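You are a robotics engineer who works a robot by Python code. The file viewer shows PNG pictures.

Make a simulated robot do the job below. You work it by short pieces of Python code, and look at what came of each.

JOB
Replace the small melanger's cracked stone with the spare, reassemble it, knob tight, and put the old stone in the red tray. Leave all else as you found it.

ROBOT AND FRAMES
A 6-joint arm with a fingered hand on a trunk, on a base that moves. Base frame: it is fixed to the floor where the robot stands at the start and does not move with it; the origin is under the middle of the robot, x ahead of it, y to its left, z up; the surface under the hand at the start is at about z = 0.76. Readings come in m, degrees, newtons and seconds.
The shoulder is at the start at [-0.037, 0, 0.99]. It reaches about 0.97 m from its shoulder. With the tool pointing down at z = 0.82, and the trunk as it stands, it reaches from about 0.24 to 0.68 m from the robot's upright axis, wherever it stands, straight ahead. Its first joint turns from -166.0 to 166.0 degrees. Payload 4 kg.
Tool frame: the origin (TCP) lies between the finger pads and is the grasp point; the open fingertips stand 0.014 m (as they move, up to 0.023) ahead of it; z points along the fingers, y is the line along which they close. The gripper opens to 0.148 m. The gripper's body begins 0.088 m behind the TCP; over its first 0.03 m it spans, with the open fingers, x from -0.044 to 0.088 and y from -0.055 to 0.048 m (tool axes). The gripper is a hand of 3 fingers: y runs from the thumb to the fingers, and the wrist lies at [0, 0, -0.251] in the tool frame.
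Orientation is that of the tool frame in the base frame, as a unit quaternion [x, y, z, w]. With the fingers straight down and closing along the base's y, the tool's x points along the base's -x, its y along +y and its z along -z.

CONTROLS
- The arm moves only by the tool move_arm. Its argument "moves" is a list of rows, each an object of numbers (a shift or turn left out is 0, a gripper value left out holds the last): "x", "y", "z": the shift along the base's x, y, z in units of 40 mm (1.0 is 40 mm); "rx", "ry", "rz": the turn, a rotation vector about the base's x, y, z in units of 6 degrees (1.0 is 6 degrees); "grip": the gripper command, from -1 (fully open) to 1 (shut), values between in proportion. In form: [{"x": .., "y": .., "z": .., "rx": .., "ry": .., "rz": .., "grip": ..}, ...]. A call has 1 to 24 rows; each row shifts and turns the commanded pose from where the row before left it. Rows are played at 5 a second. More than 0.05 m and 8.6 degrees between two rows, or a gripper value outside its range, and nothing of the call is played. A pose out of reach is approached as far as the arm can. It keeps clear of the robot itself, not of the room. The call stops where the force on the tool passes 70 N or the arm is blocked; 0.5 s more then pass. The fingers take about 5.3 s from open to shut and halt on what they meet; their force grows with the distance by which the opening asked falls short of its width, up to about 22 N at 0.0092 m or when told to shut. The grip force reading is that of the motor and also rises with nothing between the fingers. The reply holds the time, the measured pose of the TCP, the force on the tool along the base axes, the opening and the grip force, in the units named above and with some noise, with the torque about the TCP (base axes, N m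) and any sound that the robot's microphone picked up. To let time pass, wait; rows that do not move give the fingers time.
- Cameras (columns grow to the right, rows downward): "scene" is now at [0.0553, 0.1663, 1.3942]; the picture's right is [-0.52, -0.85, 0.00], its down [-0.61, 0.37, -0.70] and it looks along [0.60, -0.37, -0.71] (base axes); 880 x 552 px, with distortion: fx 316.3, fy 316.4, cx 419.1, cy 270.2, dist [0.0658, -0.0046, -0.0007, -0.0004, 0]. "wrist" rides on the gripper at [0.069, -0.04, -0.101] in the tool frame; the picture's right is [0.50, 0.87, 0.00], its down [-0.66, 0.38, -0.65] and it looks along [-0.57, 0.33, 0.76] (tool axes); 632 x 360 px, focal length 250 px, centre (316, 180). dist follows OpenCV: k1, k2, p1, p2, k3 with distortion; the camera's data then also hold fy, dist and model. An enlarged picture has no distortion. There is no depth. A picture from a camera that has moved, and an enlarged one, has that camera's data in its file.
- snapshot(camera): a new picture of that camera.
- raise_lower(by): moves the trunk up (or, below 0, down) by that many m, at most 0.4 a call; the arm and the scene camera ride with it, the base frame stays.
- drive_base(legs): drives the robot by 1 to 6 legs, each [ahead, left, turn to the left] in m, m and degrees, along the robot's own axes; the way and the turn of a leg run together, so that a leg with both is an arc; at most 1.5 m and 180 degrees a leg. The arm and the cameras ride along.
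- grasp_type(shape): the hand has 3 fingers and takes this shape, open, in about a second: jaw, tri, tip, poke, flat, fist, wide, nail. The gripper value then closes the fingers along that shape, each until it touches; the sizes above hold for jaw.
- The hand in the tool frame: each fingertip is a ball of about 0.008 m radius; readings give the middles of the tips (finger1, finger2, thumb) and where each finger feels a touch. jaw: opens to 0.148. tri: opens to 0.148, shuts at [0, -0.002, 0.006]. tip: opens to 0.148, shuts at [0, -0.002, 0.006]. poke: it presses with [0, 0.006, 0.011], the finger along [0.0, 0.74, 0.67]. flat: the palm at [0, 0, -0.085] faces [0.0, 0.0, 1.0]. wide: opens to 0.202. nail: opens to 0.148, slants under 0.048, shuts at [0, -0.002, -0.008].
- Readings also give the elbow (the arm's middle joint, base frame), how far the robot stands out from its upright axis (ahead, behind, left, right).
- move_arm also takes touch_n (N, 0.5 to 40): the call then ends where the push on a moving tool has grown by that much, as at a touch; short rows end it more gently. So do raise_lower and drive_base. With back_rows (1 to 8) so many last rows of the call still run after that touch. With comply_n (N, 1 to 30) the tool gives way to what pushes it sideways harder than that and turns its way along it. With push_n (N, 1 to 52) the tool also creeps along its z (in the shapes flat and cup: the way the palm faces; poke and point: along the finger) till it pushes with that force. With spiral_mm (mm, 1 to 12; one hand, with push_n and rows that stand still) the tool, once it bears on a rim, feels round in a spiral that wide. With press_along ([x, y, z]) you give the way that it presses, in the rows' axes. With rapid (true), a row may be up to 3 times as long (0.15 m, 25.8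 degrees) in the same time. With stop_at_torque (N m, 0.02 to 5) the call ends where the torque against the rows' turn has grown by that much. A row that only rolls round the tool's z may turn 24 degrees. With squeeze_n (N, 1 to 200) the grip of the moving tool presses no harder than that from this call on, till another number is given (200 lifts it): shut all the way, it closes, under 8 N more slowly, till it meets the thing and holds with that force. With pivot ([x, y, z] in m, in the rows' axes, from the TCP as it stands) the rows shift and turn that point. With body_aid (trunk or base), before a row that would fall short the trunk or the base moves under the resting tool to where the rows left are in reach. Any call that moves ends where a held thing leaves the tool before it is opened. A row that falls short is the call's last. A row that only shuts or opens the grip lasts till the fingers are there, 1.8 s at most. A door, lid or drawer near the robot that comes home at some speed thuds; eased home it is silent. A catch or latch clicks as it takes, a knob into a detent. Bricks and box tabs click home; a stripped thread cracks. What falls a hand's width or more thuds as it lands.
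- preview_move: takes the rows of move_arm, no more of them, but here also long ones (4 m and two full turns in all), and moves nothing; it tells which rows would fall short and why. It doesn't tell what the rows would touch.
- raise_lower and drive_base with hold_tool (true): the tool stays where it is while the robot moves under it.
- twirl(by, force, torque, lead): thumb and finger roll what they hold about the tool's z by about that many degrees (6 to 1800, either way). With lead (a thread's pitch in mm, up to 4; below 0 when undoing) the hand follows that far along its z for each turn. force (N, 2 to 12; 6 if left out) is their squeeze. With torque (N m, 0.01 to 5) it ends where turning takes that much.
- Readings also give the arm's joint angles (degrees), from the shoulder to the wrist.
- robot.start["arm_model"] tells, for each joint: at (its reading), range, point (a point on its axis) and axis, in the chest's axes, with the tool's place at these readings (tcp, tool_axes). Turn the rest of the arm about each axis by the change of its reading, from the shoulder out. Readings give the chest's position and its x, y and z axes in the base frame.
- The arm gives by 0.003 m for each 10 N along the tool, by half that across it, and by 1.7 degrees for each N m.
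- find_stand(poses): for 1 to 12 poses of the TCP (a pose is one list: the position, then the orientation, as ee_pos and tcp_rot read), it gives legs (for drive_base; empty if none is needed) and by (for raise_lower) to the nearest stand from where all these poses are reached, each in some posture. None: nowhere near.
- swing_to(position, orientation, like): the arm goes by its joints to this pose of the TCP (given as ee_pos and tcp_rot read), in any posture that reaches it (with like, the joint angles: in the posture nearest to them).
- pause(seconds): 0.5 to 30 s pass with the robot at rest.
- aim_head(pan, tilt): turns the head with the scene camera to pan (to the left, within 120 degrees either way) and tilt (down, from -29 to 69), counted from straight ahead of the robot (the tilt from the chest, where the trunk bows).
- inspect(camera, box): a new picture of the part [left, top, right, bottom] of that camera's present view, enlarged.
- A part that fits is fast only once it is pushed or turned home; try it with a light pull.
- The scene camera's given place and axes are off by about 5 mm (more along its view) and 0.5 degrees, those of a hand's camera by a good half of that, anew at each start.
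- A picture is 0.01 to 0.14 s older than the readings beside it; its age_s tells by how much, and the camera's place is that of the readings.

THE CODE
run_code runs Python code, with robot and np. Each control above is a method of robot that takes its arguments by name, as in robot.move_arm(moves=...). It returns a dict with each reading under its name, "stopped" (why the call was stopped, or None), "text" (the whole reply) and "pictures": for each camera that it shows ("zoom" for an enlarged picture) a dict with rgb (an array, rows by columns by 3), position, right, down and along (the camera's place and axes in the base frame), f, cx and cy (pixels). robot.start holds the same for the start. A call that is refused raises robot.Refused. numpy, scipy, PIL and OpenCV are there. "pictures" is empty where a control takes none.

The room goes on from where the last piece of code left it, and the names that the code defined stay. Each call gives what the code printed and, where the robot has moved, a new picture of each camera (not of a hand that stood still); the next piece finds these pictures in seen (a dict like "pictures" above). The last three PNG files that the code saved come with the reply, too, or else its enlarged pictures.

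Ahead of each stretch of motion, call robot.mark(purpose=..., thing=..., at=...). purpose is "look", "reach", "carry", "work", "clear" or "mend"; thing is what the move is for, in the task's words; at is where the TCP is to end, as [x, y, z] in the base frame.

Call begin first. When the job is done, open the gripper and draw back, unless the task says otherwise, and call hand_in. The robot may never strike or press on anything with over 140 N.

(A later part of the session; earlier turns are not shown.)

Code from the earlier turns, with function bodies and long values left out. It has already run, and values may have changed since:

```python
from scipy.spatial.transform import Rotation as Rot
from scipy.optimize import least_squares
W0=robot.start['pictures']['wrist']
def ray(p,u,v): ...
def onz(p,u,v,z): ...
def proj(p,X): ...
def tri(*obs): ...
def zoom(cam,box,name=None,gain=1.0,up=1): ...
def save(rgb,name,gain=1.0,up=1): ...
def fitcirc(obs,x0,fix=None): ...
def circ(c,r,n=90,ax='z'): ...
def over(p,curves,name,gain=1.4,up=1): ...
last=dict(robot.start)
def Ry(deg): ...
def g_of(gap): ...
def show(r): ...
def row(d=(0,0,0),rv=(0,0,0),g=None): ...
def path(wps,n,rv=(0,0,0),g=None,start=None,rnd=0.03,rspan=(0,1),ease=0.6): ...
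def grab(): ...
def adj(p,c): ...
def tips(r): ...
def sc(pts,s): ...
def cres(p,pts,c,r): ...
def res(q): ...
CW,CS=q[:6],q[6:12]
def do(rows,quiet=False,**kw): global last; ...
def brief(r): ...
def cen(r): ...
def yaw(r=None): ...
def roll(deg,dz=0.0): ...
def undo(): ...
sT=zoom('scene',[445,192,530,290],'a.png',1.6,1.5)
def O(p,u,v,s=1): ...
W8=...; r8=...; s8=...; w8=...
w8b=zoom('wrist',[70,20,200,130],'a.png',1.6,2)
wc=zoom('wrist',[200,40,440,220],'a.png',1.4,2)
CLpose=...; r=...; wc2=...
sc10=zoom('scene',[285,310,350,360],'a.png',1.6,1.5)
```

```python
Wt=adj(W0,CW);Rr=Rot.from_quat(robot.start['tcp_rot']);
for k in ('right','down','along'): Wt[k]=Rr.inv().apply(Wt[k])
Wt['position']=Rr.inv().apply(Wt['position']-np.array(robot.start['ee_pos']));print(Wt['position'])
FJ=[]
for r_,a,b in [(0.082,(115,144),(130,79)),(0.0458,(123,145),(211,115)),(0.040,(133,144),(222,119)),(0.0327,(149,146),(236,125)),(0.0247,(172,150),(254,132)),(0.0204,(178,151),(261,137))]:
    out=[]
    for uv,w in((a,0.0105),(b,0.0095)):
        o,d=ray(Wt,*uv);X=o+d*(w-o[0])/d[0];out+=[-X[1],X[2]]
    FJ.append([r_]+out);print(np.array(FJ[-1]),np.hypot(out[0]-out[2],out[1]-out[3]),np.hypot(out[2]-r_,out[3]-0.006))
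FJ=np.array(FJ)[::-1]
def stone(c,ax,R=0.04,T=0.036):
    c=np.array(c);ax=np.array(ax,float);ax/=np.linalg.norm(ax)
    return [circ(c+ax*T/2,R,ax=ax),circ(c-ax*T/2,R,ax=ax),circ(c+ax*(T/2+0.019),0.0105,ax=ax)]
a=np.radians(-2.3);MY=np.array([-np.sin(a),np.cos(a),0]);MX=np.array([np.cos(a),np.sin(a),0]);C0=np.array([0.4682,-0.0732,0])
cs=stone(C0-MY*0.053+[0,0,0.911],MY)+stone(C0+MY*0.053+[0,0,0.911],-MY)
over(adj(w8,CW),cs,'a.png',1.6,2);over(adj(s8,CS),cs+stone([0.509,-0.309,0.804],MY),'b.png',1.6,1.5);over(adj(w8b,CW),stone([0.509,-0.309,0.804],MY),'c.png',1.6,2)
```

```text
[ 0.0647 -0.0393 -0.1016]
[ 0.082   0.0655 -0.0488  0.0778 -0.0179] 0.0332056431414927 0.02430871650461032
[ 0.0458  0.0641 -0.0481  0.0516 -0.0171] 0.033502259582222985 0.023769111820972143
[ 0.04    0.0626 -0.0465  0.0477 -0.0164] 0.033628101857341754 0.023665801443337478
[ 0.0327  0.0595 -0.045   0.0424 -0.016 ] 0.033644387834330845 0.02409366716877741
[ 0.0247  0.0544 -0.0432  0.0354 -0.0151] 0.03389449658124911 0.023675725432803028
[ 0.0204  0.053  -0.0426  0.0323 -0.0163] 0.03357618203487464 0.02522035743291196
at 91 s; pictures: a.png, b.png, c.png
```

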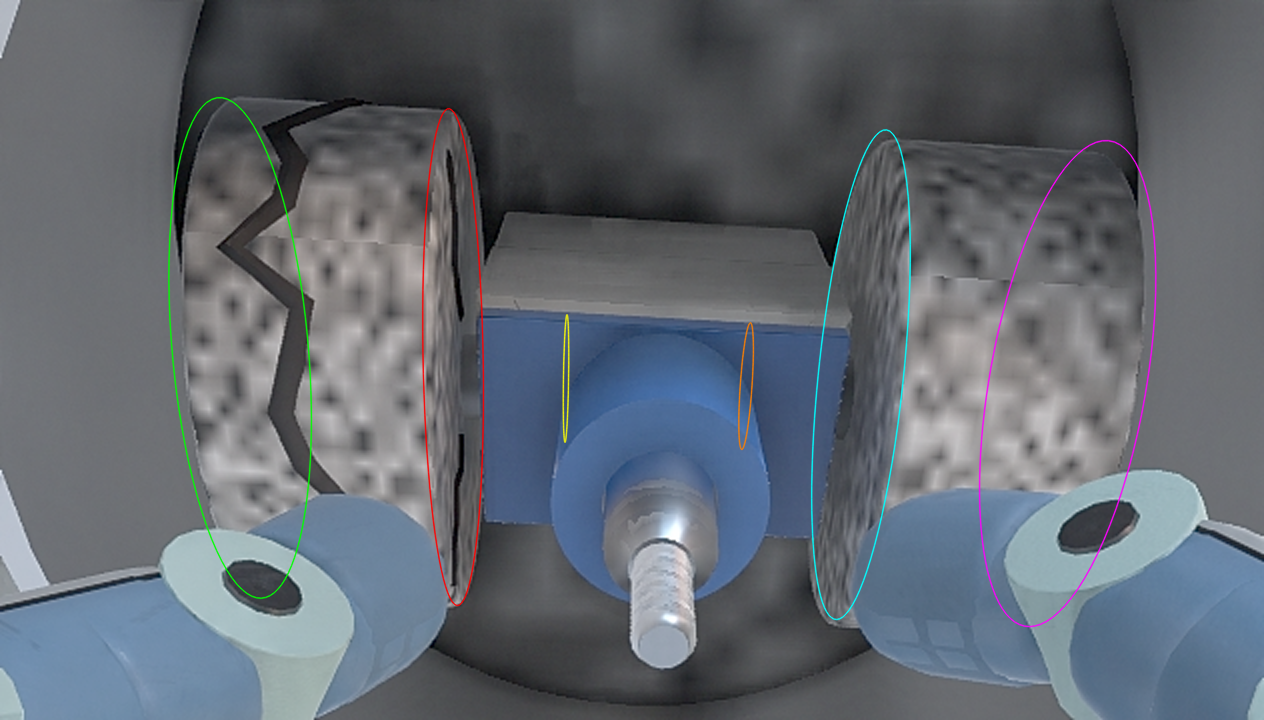

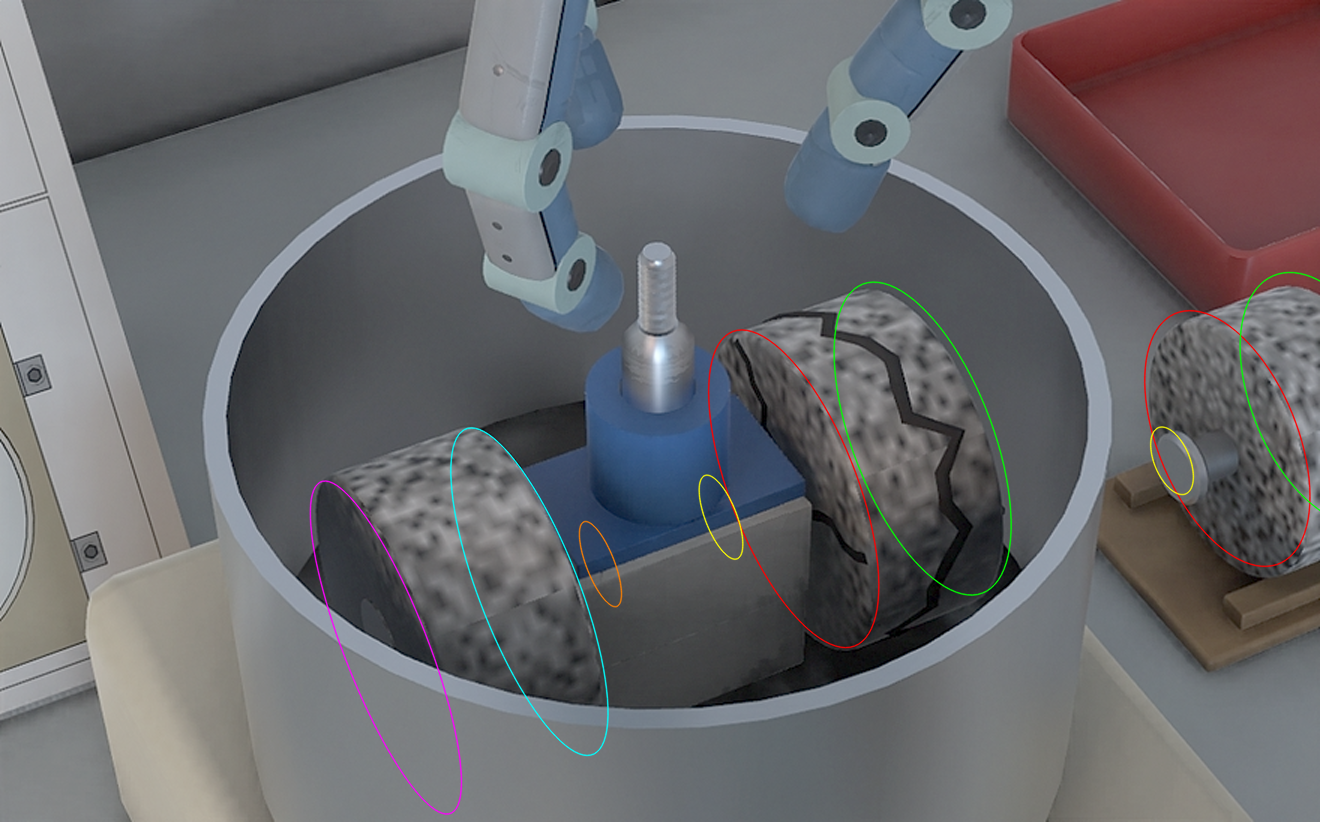

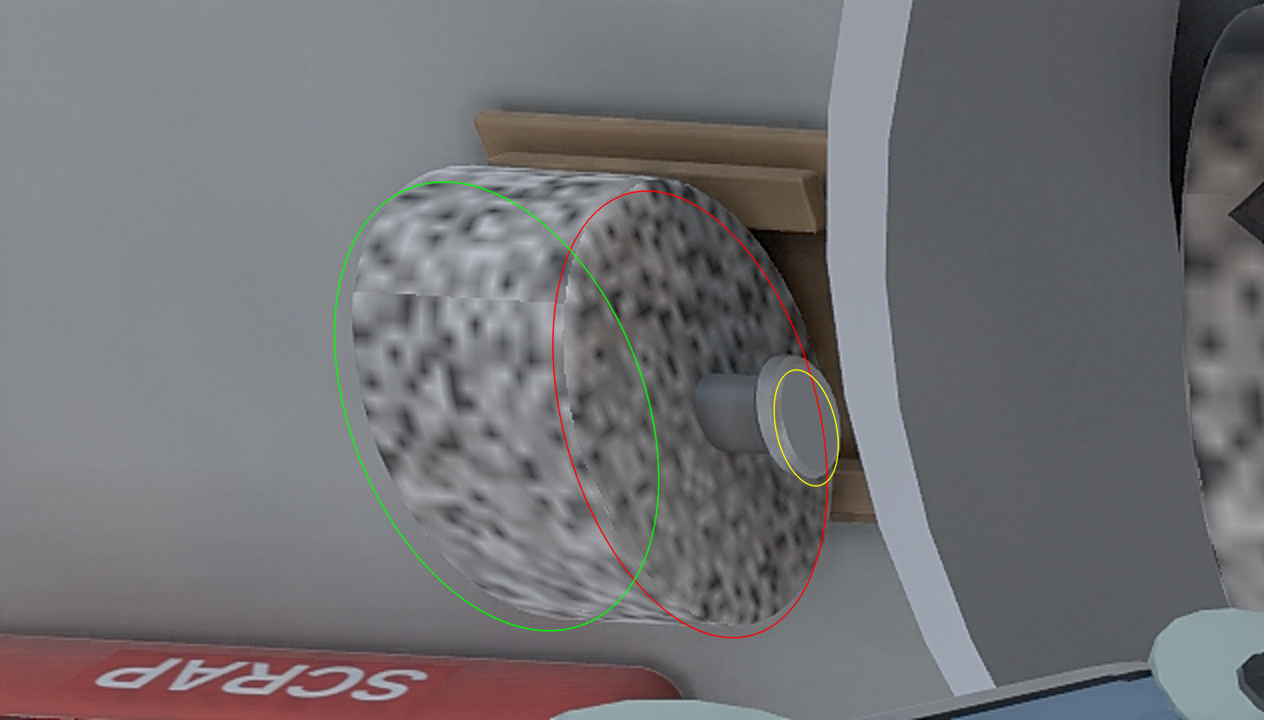

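```python
DIRS=np.array([[.866,.5,0],[-.866,.5,0],[0,-1,0]])
def fpts(r):
    m=[np.interp(r,FJ[:,0],FJ[:,k]) for k in range(1,5)]
    K=np.array([[r,0.006,0.0085],[m[2],m[3],0.0095],[m[0],m[1],0.0105],[0.036,-0.085,0.011]])
    return np.vstack([K[i]+(K[i+1]-K[i])*t for i in range(3) for t in np.linspace(0,1,10)])
def Rg(tilt,yw=-120,my=-2.3): return Rot.from_euler('z',my,degrees=True)*Rot.from_euler('x',-tilt,degrees=True)*Ry(yw)
def loc(P): 
    P=np.atleast_2d(P)-C0;return np.c_[P@MX,P@MY,P[:,2]]
def clear(T,R,rs):
    out=[]
    for d,r in zip(DIRS,rs):
        K=fpts(r);L=loc(T+R.apply(np.outer(K[:,0],d)+np.outer(K[:,1],[0,0,1])));rho=np.hypot(L[:,0],L[:,1])
        wall=np.hypot(np.maximum(0.0945-rho,0)+np.maximum(rho-0.0997,0),np.maximum(L[:,2]-0.96,0))-K[:,2]
        blk=np.linalg.norm(np.maximum(np.c_[abs(L[:,0])-.017,abs(L[:,1])-.03,L[:,2]-.926],0),axis=1)-K[:,2]
        st=np.hypot(np.maximum(np.hypot(L[:,0],L[:,2]-.91)-.039,0),np.maximum(abs(L[:,1]+.052)-.017,0))-K[:,2]
        out.append(np.round(1000*np.r_[L[0]-[0,0,.91],wall.min(),blk.min(),st.min(),np.hypot(L[0,0],L[0,2]-.91)],1))
    return np.array(out)
for tilt,y,z in [(10,-0.0405,0.9415),(12,-0.0405,0.9415),(14,-0.0405,0.9405)]:
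    T=C0+MY*y+[0,0,z];print(tilt)
    for rs in([.0405]*3,[.0315,.036,.0315],[.0265,.0325,.0265]): print(clear(T,Rg(tilt),rs)[:2])
```

```text
10
[[ 35.1 -21.6  22.1  35.2  10.6   5.1  41.4]
 [  0.  -81.4  32.6   1.1  45.5   3.9  32.6]]
[[ 27.3 -26.   22.9  37.6   3.9   0.5  35.6]
 [  0.  -77.   31.8   4.1  41.1  -0.5  31.8]]
[[ 22.9 -28.5  23.3  39.6   0.9  -2.   32.7]
 [  0.  -73.5  31.2   6.4  37.6  -4.   31.2]]
12
[[ 35.1 -21.9  21.4  34.6  10.4   4.7  41.1]
 [  0.  -81.4  34.1   2.   45.9   3.9  34.1]]
[[ 27.3 -26.3  22.4  37.1   3.6   0.2  35.3]
 [  0.  -77.   33.1   5.2  41.5  -0.5  33.1]]
[[ 22.9 -28.8  22.9  39.2   0.6  -2.3  32.4]
 [  0.  -73.5  32.4   7.5  38.   -4.   32.4]]
14
[[ 35.1 -22.3  19.8  33.6  10.    4.3  40.3]
 [  0.  -81.2  34.5   2.8  46.    3.7  34.5]]
[[ 27.3 -26.7  20.9  36.3   2.9  -0.2  34.3]
 [  0.  -76.9  33.4   6.   41.5  -0.6  33.4]]
[[ 22.9 -29.1  21.5  38.5  -0.4  -2.6  31.4]
 [  0.  -73.5  32.5   8.3  38.   -4.   32.5]]
at 91 s; pictures: none, as the robot has not moved
```

```python
def Rnow(): return Rot.from_quat(last['tcp_rot'])
def rv_to(R): return (R*Rnow().inv()).as_rotvec(degrees=True)
RG=Rg(11);TG=C0-MY*0.041+[0,0,0.9412]
robot.mark(purpose='clear',thing='blue clamp',at=list(CLpose))
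r=do([row(g=g_of(0.05))]); wc3=zoom('wrist',[200,40,440,220],'c.png',1.4,1)
P=TG+[0,0,0.06]
robot.mark(purpose='reach',thing='cracked stone',at=list(P))
r=do(path([[0.52,0.145,1.06],[P[0],P[1],1.075],P],23,rv_to(RG),g=g_of(0.064),rnd=0.08,rspan=(0.06,0.95),ease=0.4))
W10,S10=grab();r10=last;print(rv_to(RG),P)
w10=zoom('wrist',[200,0,440,170],'a.png',1.6,2)
s10=zoom('scene',[380,215,470,290],'b.png',1.6,1.5)
```

```text
clock: 92.0 | ee_pos: [0.5198, 0.1451, 0.7912] | tcp_rot: [0.26, 0.966, -0.001, 0.0] | force: [0.4, -0.2, 0.7] | mean force: [0.25, 0.16, 0.64] | ft_torque: [-0.01, 0.0, 0.03] | finger_gap: 0.0507 | grasp_force: 0.0 | fingertips: [[0.0285, 0.0156, 0.0056], [-0.0282, 0.0161, 0.005], [0.0001, -0.0334, 0.0061]] | joint angles: [-15.2, 32.6, 0.0, 86.2, -4.1, 50.1, -42.2] | joints allow a turn about the tool's z of: [210.0, -130.0] | stopped: None
clock: 96.9 | ee_pos: [0.4663, -0.1139, 1.0006] | tcp_rot: [0.871, 0.481, -0.05, 0.084] | force: [-0.6, -0.4, -0.2] | ft_torque: [-0.02, -0.03, -0.02] | finger_gap: 0.0641 | grasp_force: 0.1 | fingertips: [[0.034, 0.0201, 0.0057], [-0.0344, 0.0197, 0.0052], [0.0005, -0.0397, 0.0071]] | joint angles: [8.4, 9.7, 0.0, 88.3, -10.1, 69.5, 27.4] | joints allow a turn about the tool's z of: [140.0, -200.0] | stopped: None
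[ 0.2244  0.0551 -0.1245] [ 0.4666 -0.1142  1.0012]
at 97 s; pictures: scene, wrist, c.png, a.png, b.png
```

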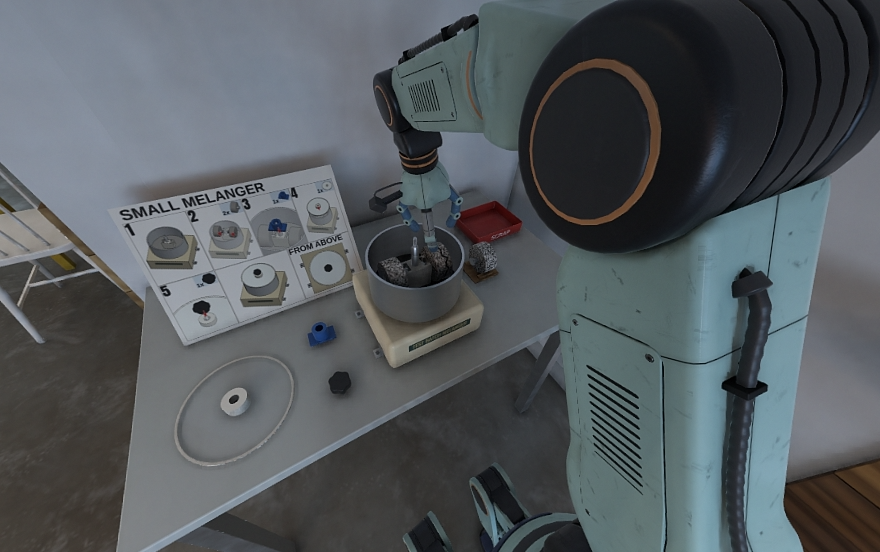

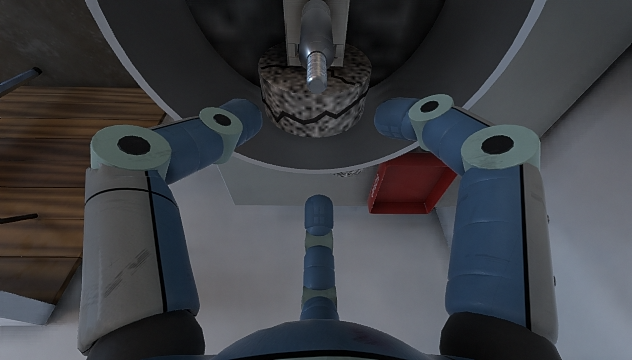

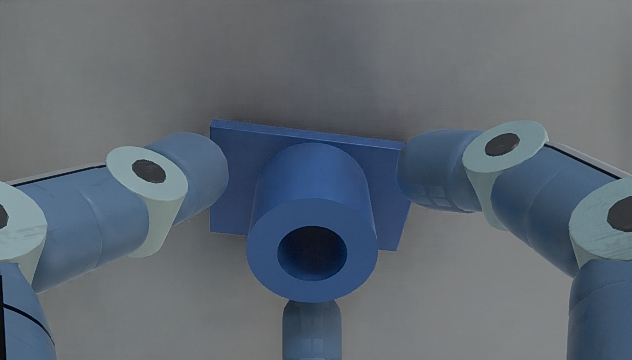

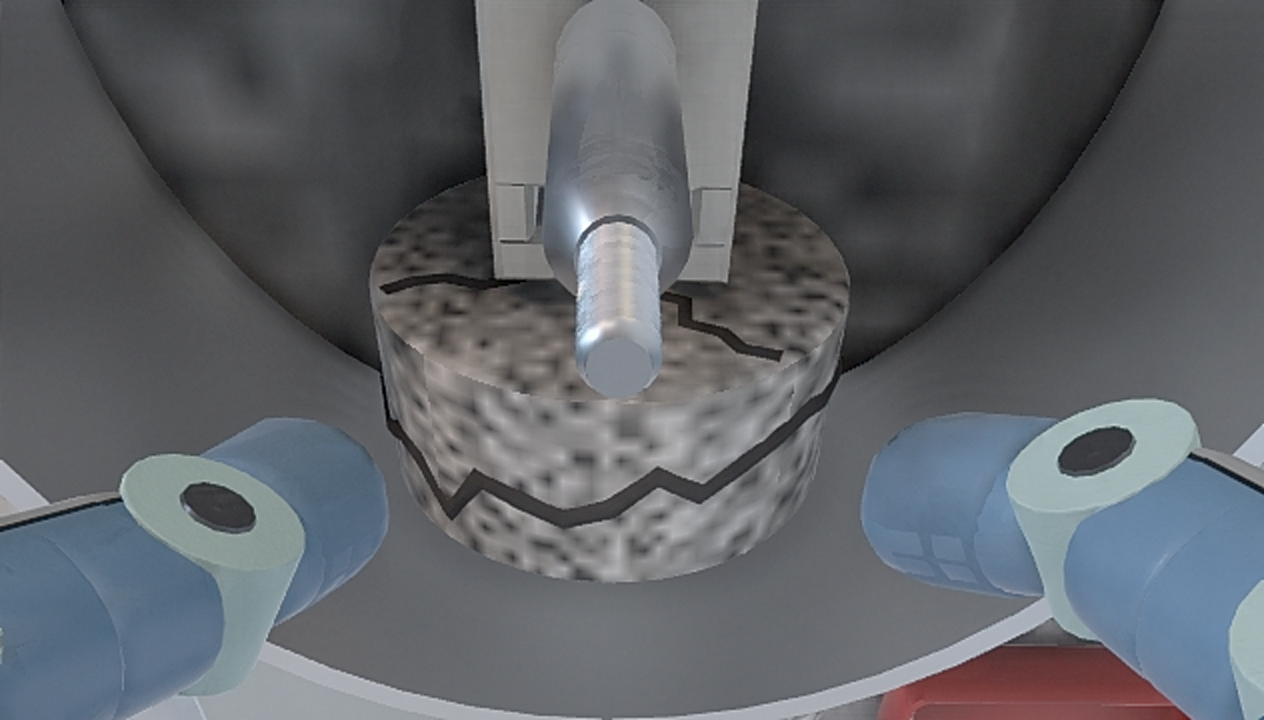

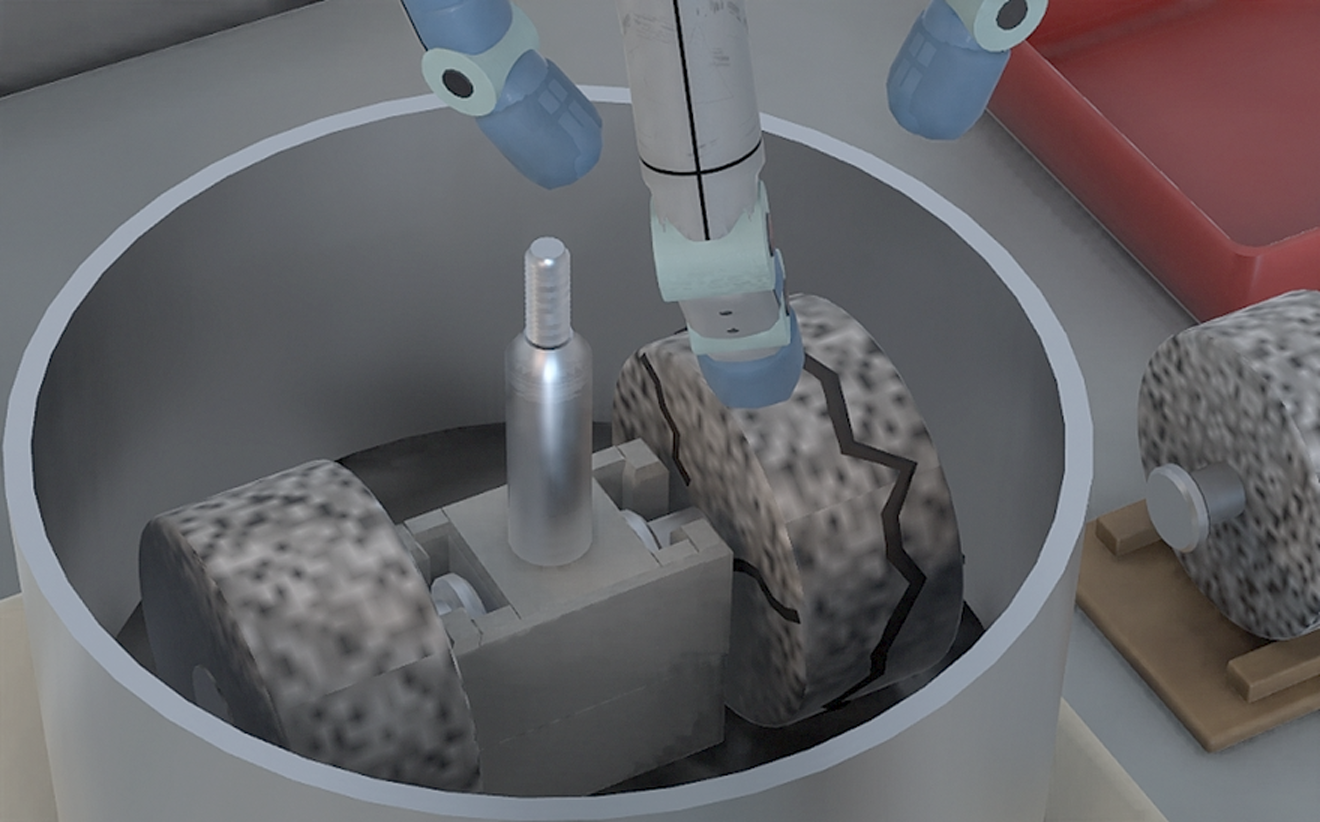

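```python
s11=zoom('scene',[402,250,436,274],'a.png',1.8,1.5)
for n,uv in dict(l0=(497,278),r0=(727,281),l1=(498,240),r1=(724,246),l2=(496,184),r2=(731,188),l3=(526,185),r3=(702,188),lf=(475,0),rf=(757,0)).items(): print(n,loc(onz(*O(w10,*uv,2),0.926))*1000)
print('stud',loc(onz(*O(w10,617,365,2),0.9985))*1000)
def cdist(p,pts,c,R,ax):
    Q=proj(p,circ(c,R,721,ax));m=Q.mean(0);o=[]
    for uv in pts:
        i=np.argmin(np.linalg.norm(Q[:-1]-uv,axis=1));t=Q[i+1]-Q[i];n=np.array([t[1],-t[0]]);n/=np.linalg.norm(n)
        o.append((np.array(uv)-Q[i])@n*((np.array(c)-p['position'])@p['along'])/p['f'])
    return o
def axis(yw,pt): return np.array([-np.sin(yw)*np.cos(pt),np.cos(yw)*np.cos(pt),np.sin(pt)])
def fitstone(obs,c0,yw0=-2.3,pt0=0,R=None,T=None,wa=0.003,H=0.018):
    def res(q):
        ax=axis(q[3],q[4]);o=[]
        for p,s,kind,pts in obs:
            pp=O(p,0,0)[0];off,rad={'in':(q[6]/2,q[5]),'out':(-q[6]/2,q[5]),'head':(q[6]/2+q[7],q[8])}[kind]
            o+=cdist(pp,sc(pts,s),q[:3]+ax*off,rad,ax)
        o+=[wa*(q[3]-np.radians(yw0)),wa*(q[4]-np.radians(pt0)),(q[5]-(R or .039))*(10 if R else .1),(q[6]-(T or .034))*(10 if T else .1),(q[7]-H)*.3,(q[8]-.0098)*.3]
        return np.array(o)*1000
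    s=least_squares(res,np.r_[c0,np.radians([yw0,pt0]),.039,.034,H,.0098],diff_step=None,x_scale=0.001);q=s.x
    print('c',q[:3],'loc',loc(q[:3])[0]*1000,'yaw,pitch',np.degrees(q[3:5]),'R,T,H,rh',q[5:],'rms',np.sqrt(np.mean(s.fun**2)));return q
ob10=[(w10,2,'in',[(370,282),(850,290),(400,217),(480,181),(745,184),(820,224),(430,360),(520,394),(720,390),(800,360)]),(w10,2,'out',[(615,582),(500,565),(730,565),(795,510),(420,505)])]
ob8=[(w8,2,'in',[(455,111),(428,250),(426,400),(483,240),(452,606)]),(w8,2,'out',[(235,98),(183,280),(192,430),(215,525),(200,140)])]
obs=[(s10,1.5,'in',[(612,420),(630,358),(785,523),(806,650),(770,726),(727,708)]),(s10,1.5,'out',[(810,294),(880,350),(935,450),(963,580),(950,640)])]
q1=fitstone(ob10,C0-MY*.052+[0,0,.91],R=.039,T=.034);q1=fitstone(ob10+ob8+obs,C0-MY*.052+[0,0,.91])
obS=[(w8b,2,'in',[(565,302),(600,213),(665,180),(760,232),(815,360),(828,540),(740,626),(640,560),(580,440)]),(w8b,2,'out',[(352,310),(380,210),(440,167),(380,440),(450,550)]),(w8b,2,'head',[(840,430),(815,476),(772,395),(795,360)]),
(sT,1.5,'in',[(504,515),(520,460),(600,474),(644,553),(648,640),(610,681),(560,655)]),(sT,1.5,'out',[(640,414),(705,460),(741,560),(733,622)]),(sT,1.5,'head',[(510,572),(525,549),(551,590),(537,613)])]
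q2=fitstone(obS,[0.507,-0.307,0.804])
```

```text
l0 [[-20.8967 -29.2546 926.    ]]
r0 [[ 14.2387 -29.5297 926.    ]]
l1 [[-20.2817 -23.4896 926.    ]]
r1 [[ 13.311 -24.189 926.   ]]
l2 [[-19.9302 -15.5628 926.    ]]
r2 [[ 13.5862 -15.9145 926.    ]]
l3 [[-15.6683 -15.6742 926.    ]]
r3 [[  9.4423 -15.9384 926.    ]]
lf [[-20.7655   6.5499 926.    ]]
rf [[ 14.7577   6.7699 926.    ]]
stud [[ -3.1029   0.335  998.5   ]]
c [ 0.4625 -0.1239  0.9126] loc [ -3.6149 -50.9117 912.6079] yaw,pitch [-2.7521  0.2182] R,T,H,rh [0.039  0.034  0.018  0.0098] rms 0.2743025955215932
c [ 0.4633 -0.1237  0.9131] loc [ -2.8718 -50.6353 913.1173] yaw,pitch [-3.3036  1.1095] R,T,H,rh [0.0388 0.0344 0.018  0.0098] rms 0.7535496264920125
c [ 0.5077 -0.3089  0.7991] loc [  48.9553 -233.9437  799.1415] yaw,pitch [-3.5165  1.2888] R,T,H,rh [0.0399 0.0351 0.0174 0.0108] rms 0.5865353936801984
at 97 s; pictures: a.png
```

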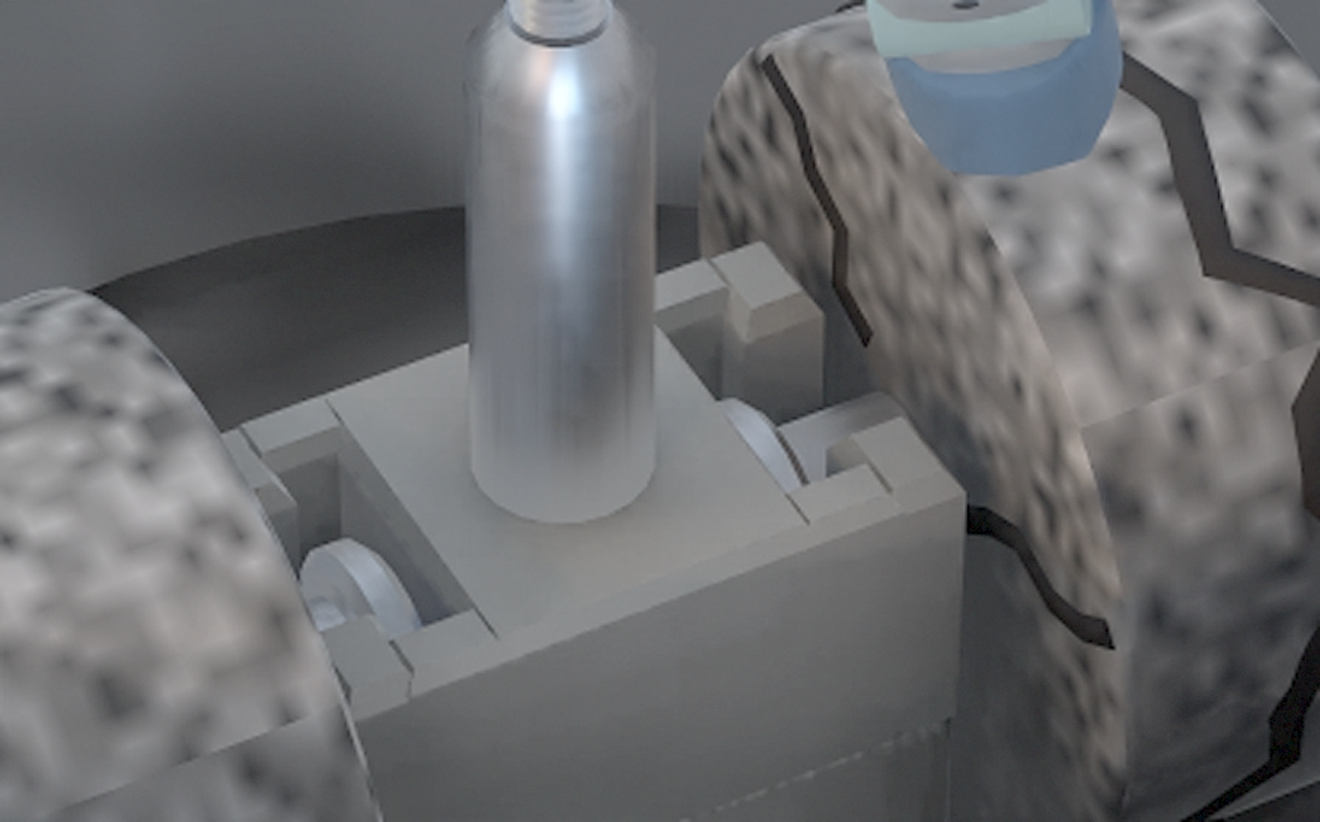

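```python
camT=np.array([0.069,-0.04,-0.101])
_r=np.array([0.5,0.866,0]);_a=np.array([-0.5672,0.3275,0.7557]);_a/=np.linalg.norm(_a);MT=np.c_[_r,np.cross(_a,_r),_a]
def toolof(p):
    R=Rot.from_matrix(np.c_[p['right'],p['down'],p['along']]@MT.T);return np.array(p['position'])-R.apply(camT),R
def repose(p,T,R):
    q=dict(p);q['position']=np.array(T)+R.apply(camT);q['right'],q['down'],q['along']=(R.as_matrix()@MT).T;return q
for p,r_ in [(W0,robot.start),(w8,r8),(W8,r8),(w10,r10),(W10,r10)]:
    T,R=toolof(p);print(T,r_['ee_pos'],(R*Rot.from_quat(r_['tcp_rot']).inv()).as_rotvec(degrees=True))
for i in range(3):
    r_=robot.snapshot(camera='wrist');print(r_.get('ee_pos'),toolof(r_['pictures']['wrist'])[0],r_.get('clock'))
```

```text
[0.344  0.0301 1.0914] [0.3447, 0.0303, 1.0917] [-0.0659 -0.0105 -0.0953]
[ 0.4693 -0.0748  1.0202] [0.4681, -0.0749, 1.0196] [ 0.0658  0.0213 -0.0256]
[ 0.4693 -0.0748  1.0202] [0.4681, -0.0749, 1.0196] [ 0.0658  0.0213 -0.0256]
[ 0.4653 -0.1141  0.9984] [0.4663, -0.1139, 1.0006] [ 0.1544 -0.1119  0.0362]
[ 0.4653 -0.1141  0.9984] [0.4663, -0.1139, 1.0006] [ 0.1544 -0.1119  0.0362]
None [ 0.4653 -0.1141  0.9984] None
None [ 0.4653 -0.1141  0.9984] None
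None [ 0.4653 -0.1141  0.9984] None
at 97 s; pictures: none, as the robot has not moved
```

```python
camT=np.array([0.0693,-0.04,-0.101])
robot.mark(purpose='reach',thing='cracked stone',at=[0.4645,-0.1135,0.9425])
d=-0.002*MX+0.0005*MY
r=do([row(d/2+[0,0,-0.008]),row(d/2+[0,0,-0.012]),row((0,0,-0.008))],quiet=True)
r=do([row((0,0,-0.005))]*6,touch_n=5)
w11=zoom('wrist',[200,40,440,240],'a.png',1.6,2)
s11=zoom('scene',[380,215,470,290],'b.png',1.6,1.5);print(toolof(w11)[0])
```

```text
clock: 99.5 | ee_pos: [0.4653, -0.1115, 0.945] | tcp_rot: [0.871, 0.481, -0.049, 0.087] | force: [-0.6, 0.7, 1.6] | ft_torque: [-0.11, -0.03, -0.01] | finger_gap: 0.0641 | grasp_force: 0.1 | fingertips: [[0.034, 0.0201, 0.0057], [-0.0344, 0.0197, 0.0052], [0.0005, -0.0397, 0.0071]] | touch: [-, [-0.0505, 0.0298, -0.0043], -] | joint angles: [8.0, 12.0, 0.0, 94.6, -11.0, 61.1, 29.6] | joints allow a turn about the tool's z of: [140.0, -200.0] | stopped: None
[ 0.4648 -0.1129  0.943 ]
at 100 s; pictures: scene, wrist, a.png, b.png
```

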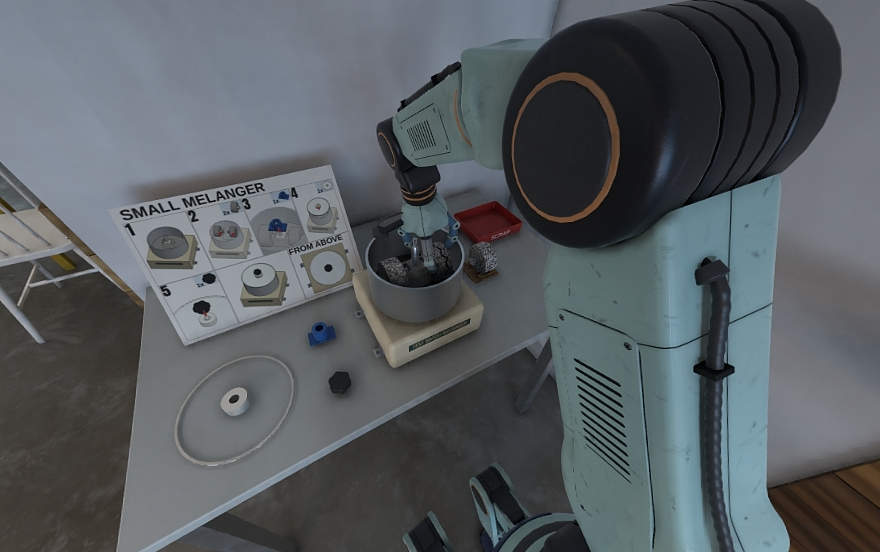

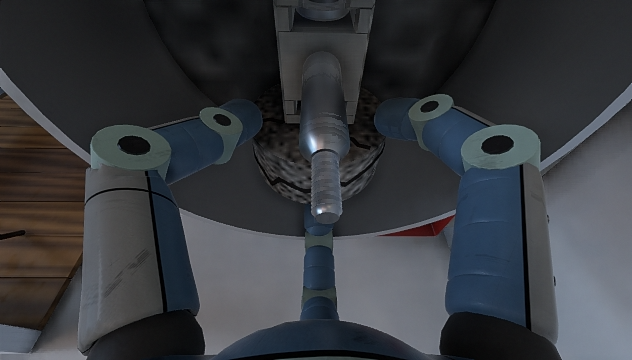

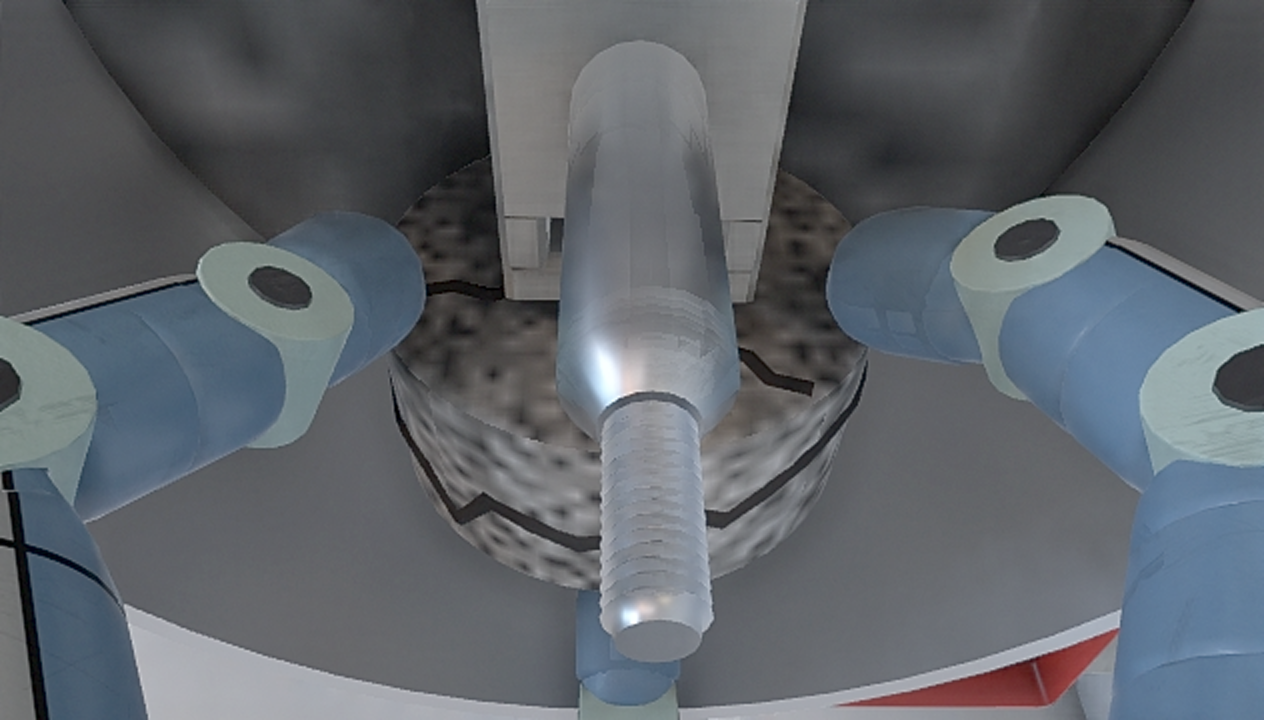

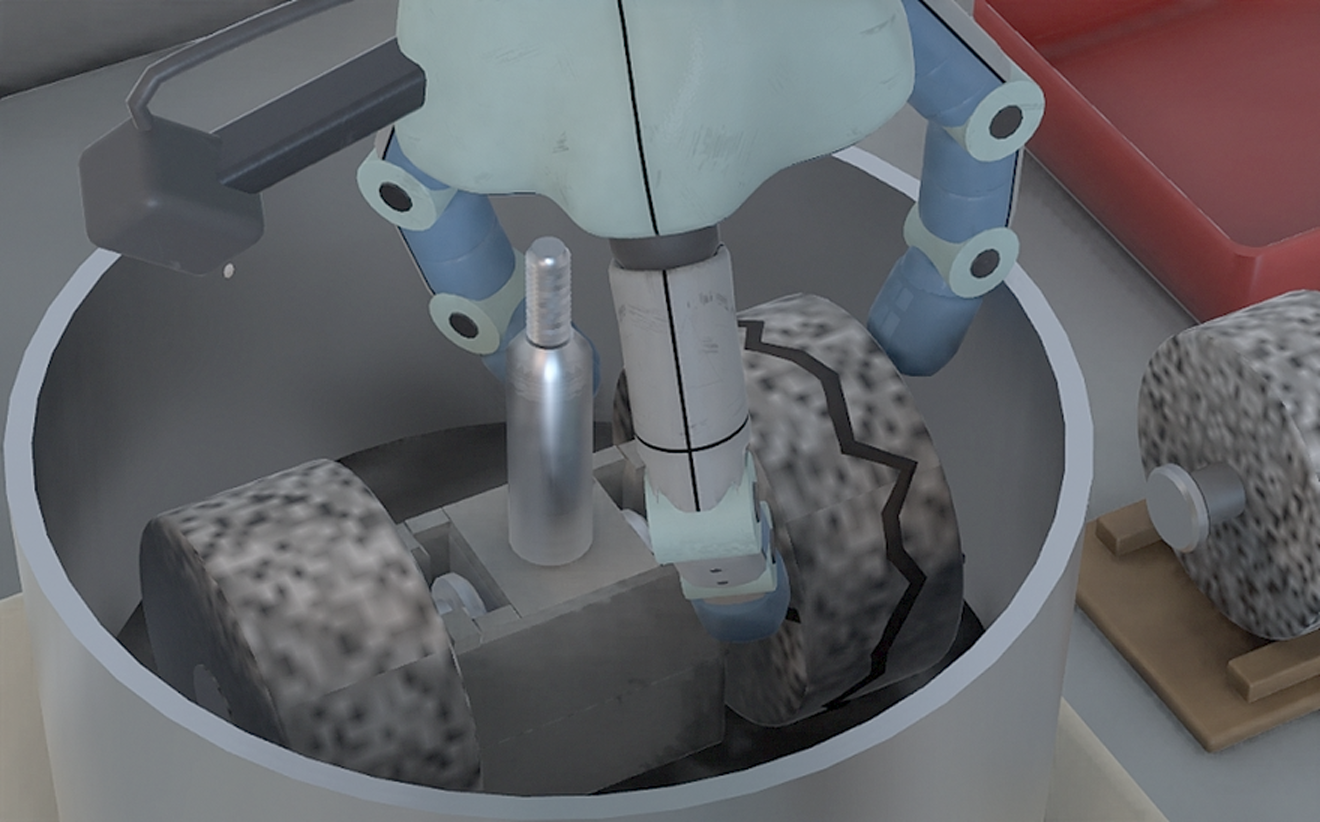

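```python
r=do([row(g=g_of(0.026)),row(),row()])
w12=zoom('wrist',[200,40,440,240],'a.png',1.6,2);r12=last
s12=zoom('scene',[380,215,470,290],'b.png',1.6,1.5);print(toolof(w12)[0],loc(tips(last))*1000)
```

```text
clock: 101.0 | ee_pos: [0.4665, -0.114, 0.9436] | tcp_rot: [0.872, 0.48, -0.046, 0.084] | force: [6.3, -0.5, 0.5] | mean force: [2.54, -0.07, 0.69] | ft_torque: [0.11, -0.19, -0.13] | finger_gap: 0.0432 | grasp_force: 22.0 | fingertips: [[0.0213, 0.0098, 0.0041], [-0.0306, 0.0181, 0.006], [-0.0002, -0.0208, 0.0031]] | touch: [[0.0187, 0.0086, 0.0115], [-0.0267, 0.0155, 0.0056], [-0.0043, -0.0193, 0.0043]] | joint angles: [8.1, 12.1, 0.0, 94.5, -10.6, 60.7, 29.5] | joints allow a turn about the tool's z of: [140.0, -200.0] | stopped: None
[ 0.4669 -0.1126  0.9421] [[ 19.1277 -28.3157 937.1516]
 [  0.311  -76.8777 944.4851]
 [-18.1342 -31.3886 938.4604]]
at 101 s; pictures: scene, wrist, a.png, b.png
```

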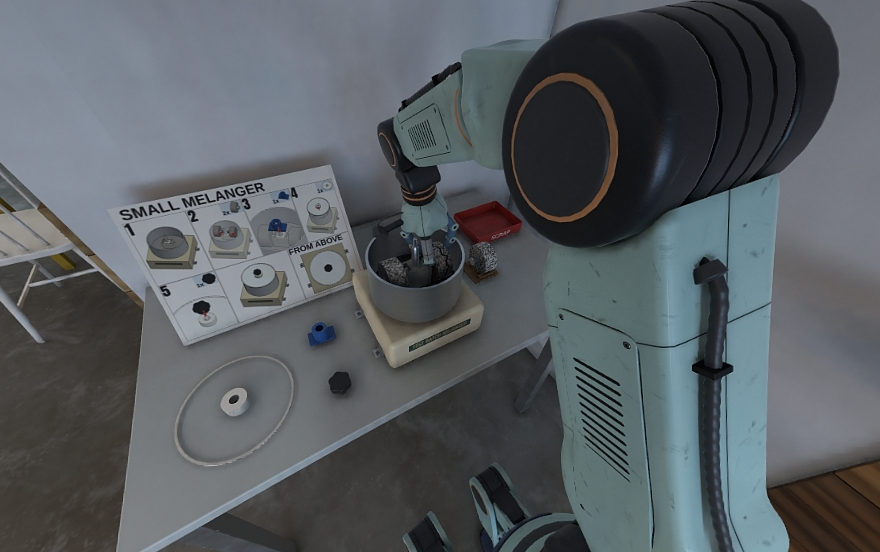

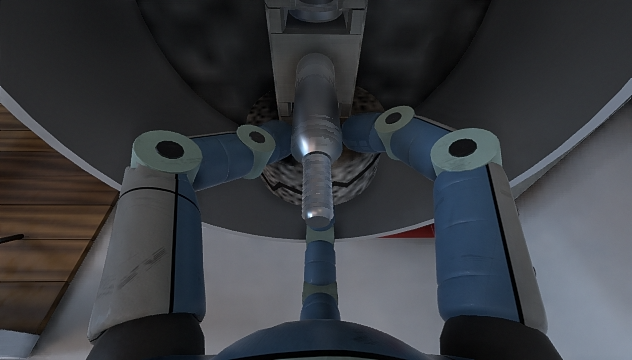

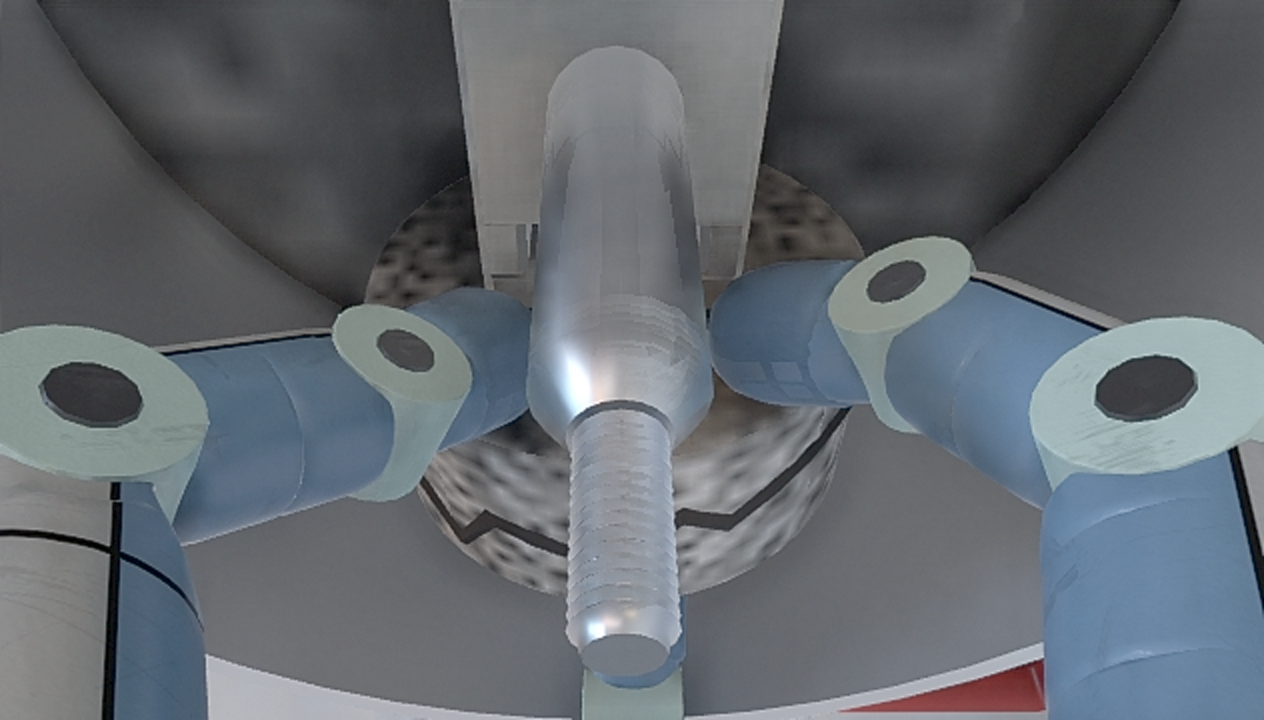

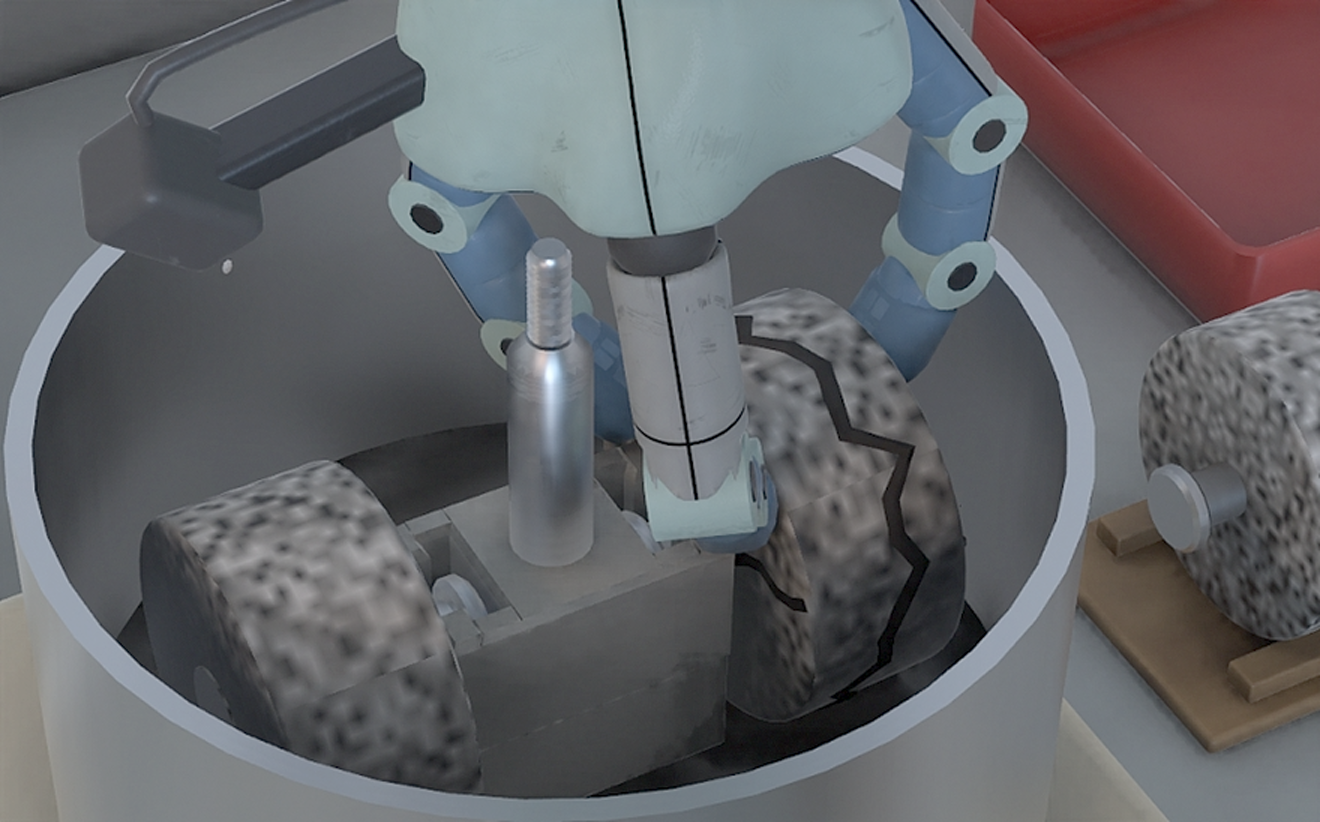

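```python
robot.mark(purpose='carry',thing='cracked stone',at=[0.466,-0.114,1.06])
r=do([row((0,0,0.003))]*2+[row((0,0,0.005))]*4,touch_n=14)
w13=zoom('wrist',[200,40,440,240],'a.png',1.6,2);r13=last
s13=zoom('scene',[380,215,470,290],'b.png',1.6,1.5);print(toolof(w13)[0],loc(tips(last))*1000)
```

```text
clock: 102.7 | ee_pos: [0.4666, -0.112, 0.9678] | tcp_rot: [0.871, 0.482, -0.046, 0.082] | force: [1.6, 1.5, -2.3] | ft_torque: [0.13, -0.04, -0.06] | finger_gap: 0.04 | grasp_force: 21.5 | fingertips: [[0.014, -0.0005, 0.0005], [-0.0295, 0.0191, 0.0063], [-0.0001, -0.0205, 0.0033]] | touch: [[0.0104, 0.0025, 0.0065], [-0.0255, 0.0176, 0.0054], [-0.0037, -0.0172, 0.0029]] | joint angles: [8.2, 10.8, 0.0, 92.2, -10.1, 64.5, 28.4] | joints allow a turn about the tool's z of: [140.0, -200.0] | stopped: None
[ 0.4655 -0.1133  0.9673] [[  6.4886 -26.7422 965.0306]
 [  1.9029 -74.4815 968.1898]
 [-17.8561 -29.5443 962.5546]]
at 103 s; pictures: scene, wrist, a.png, b.png
```

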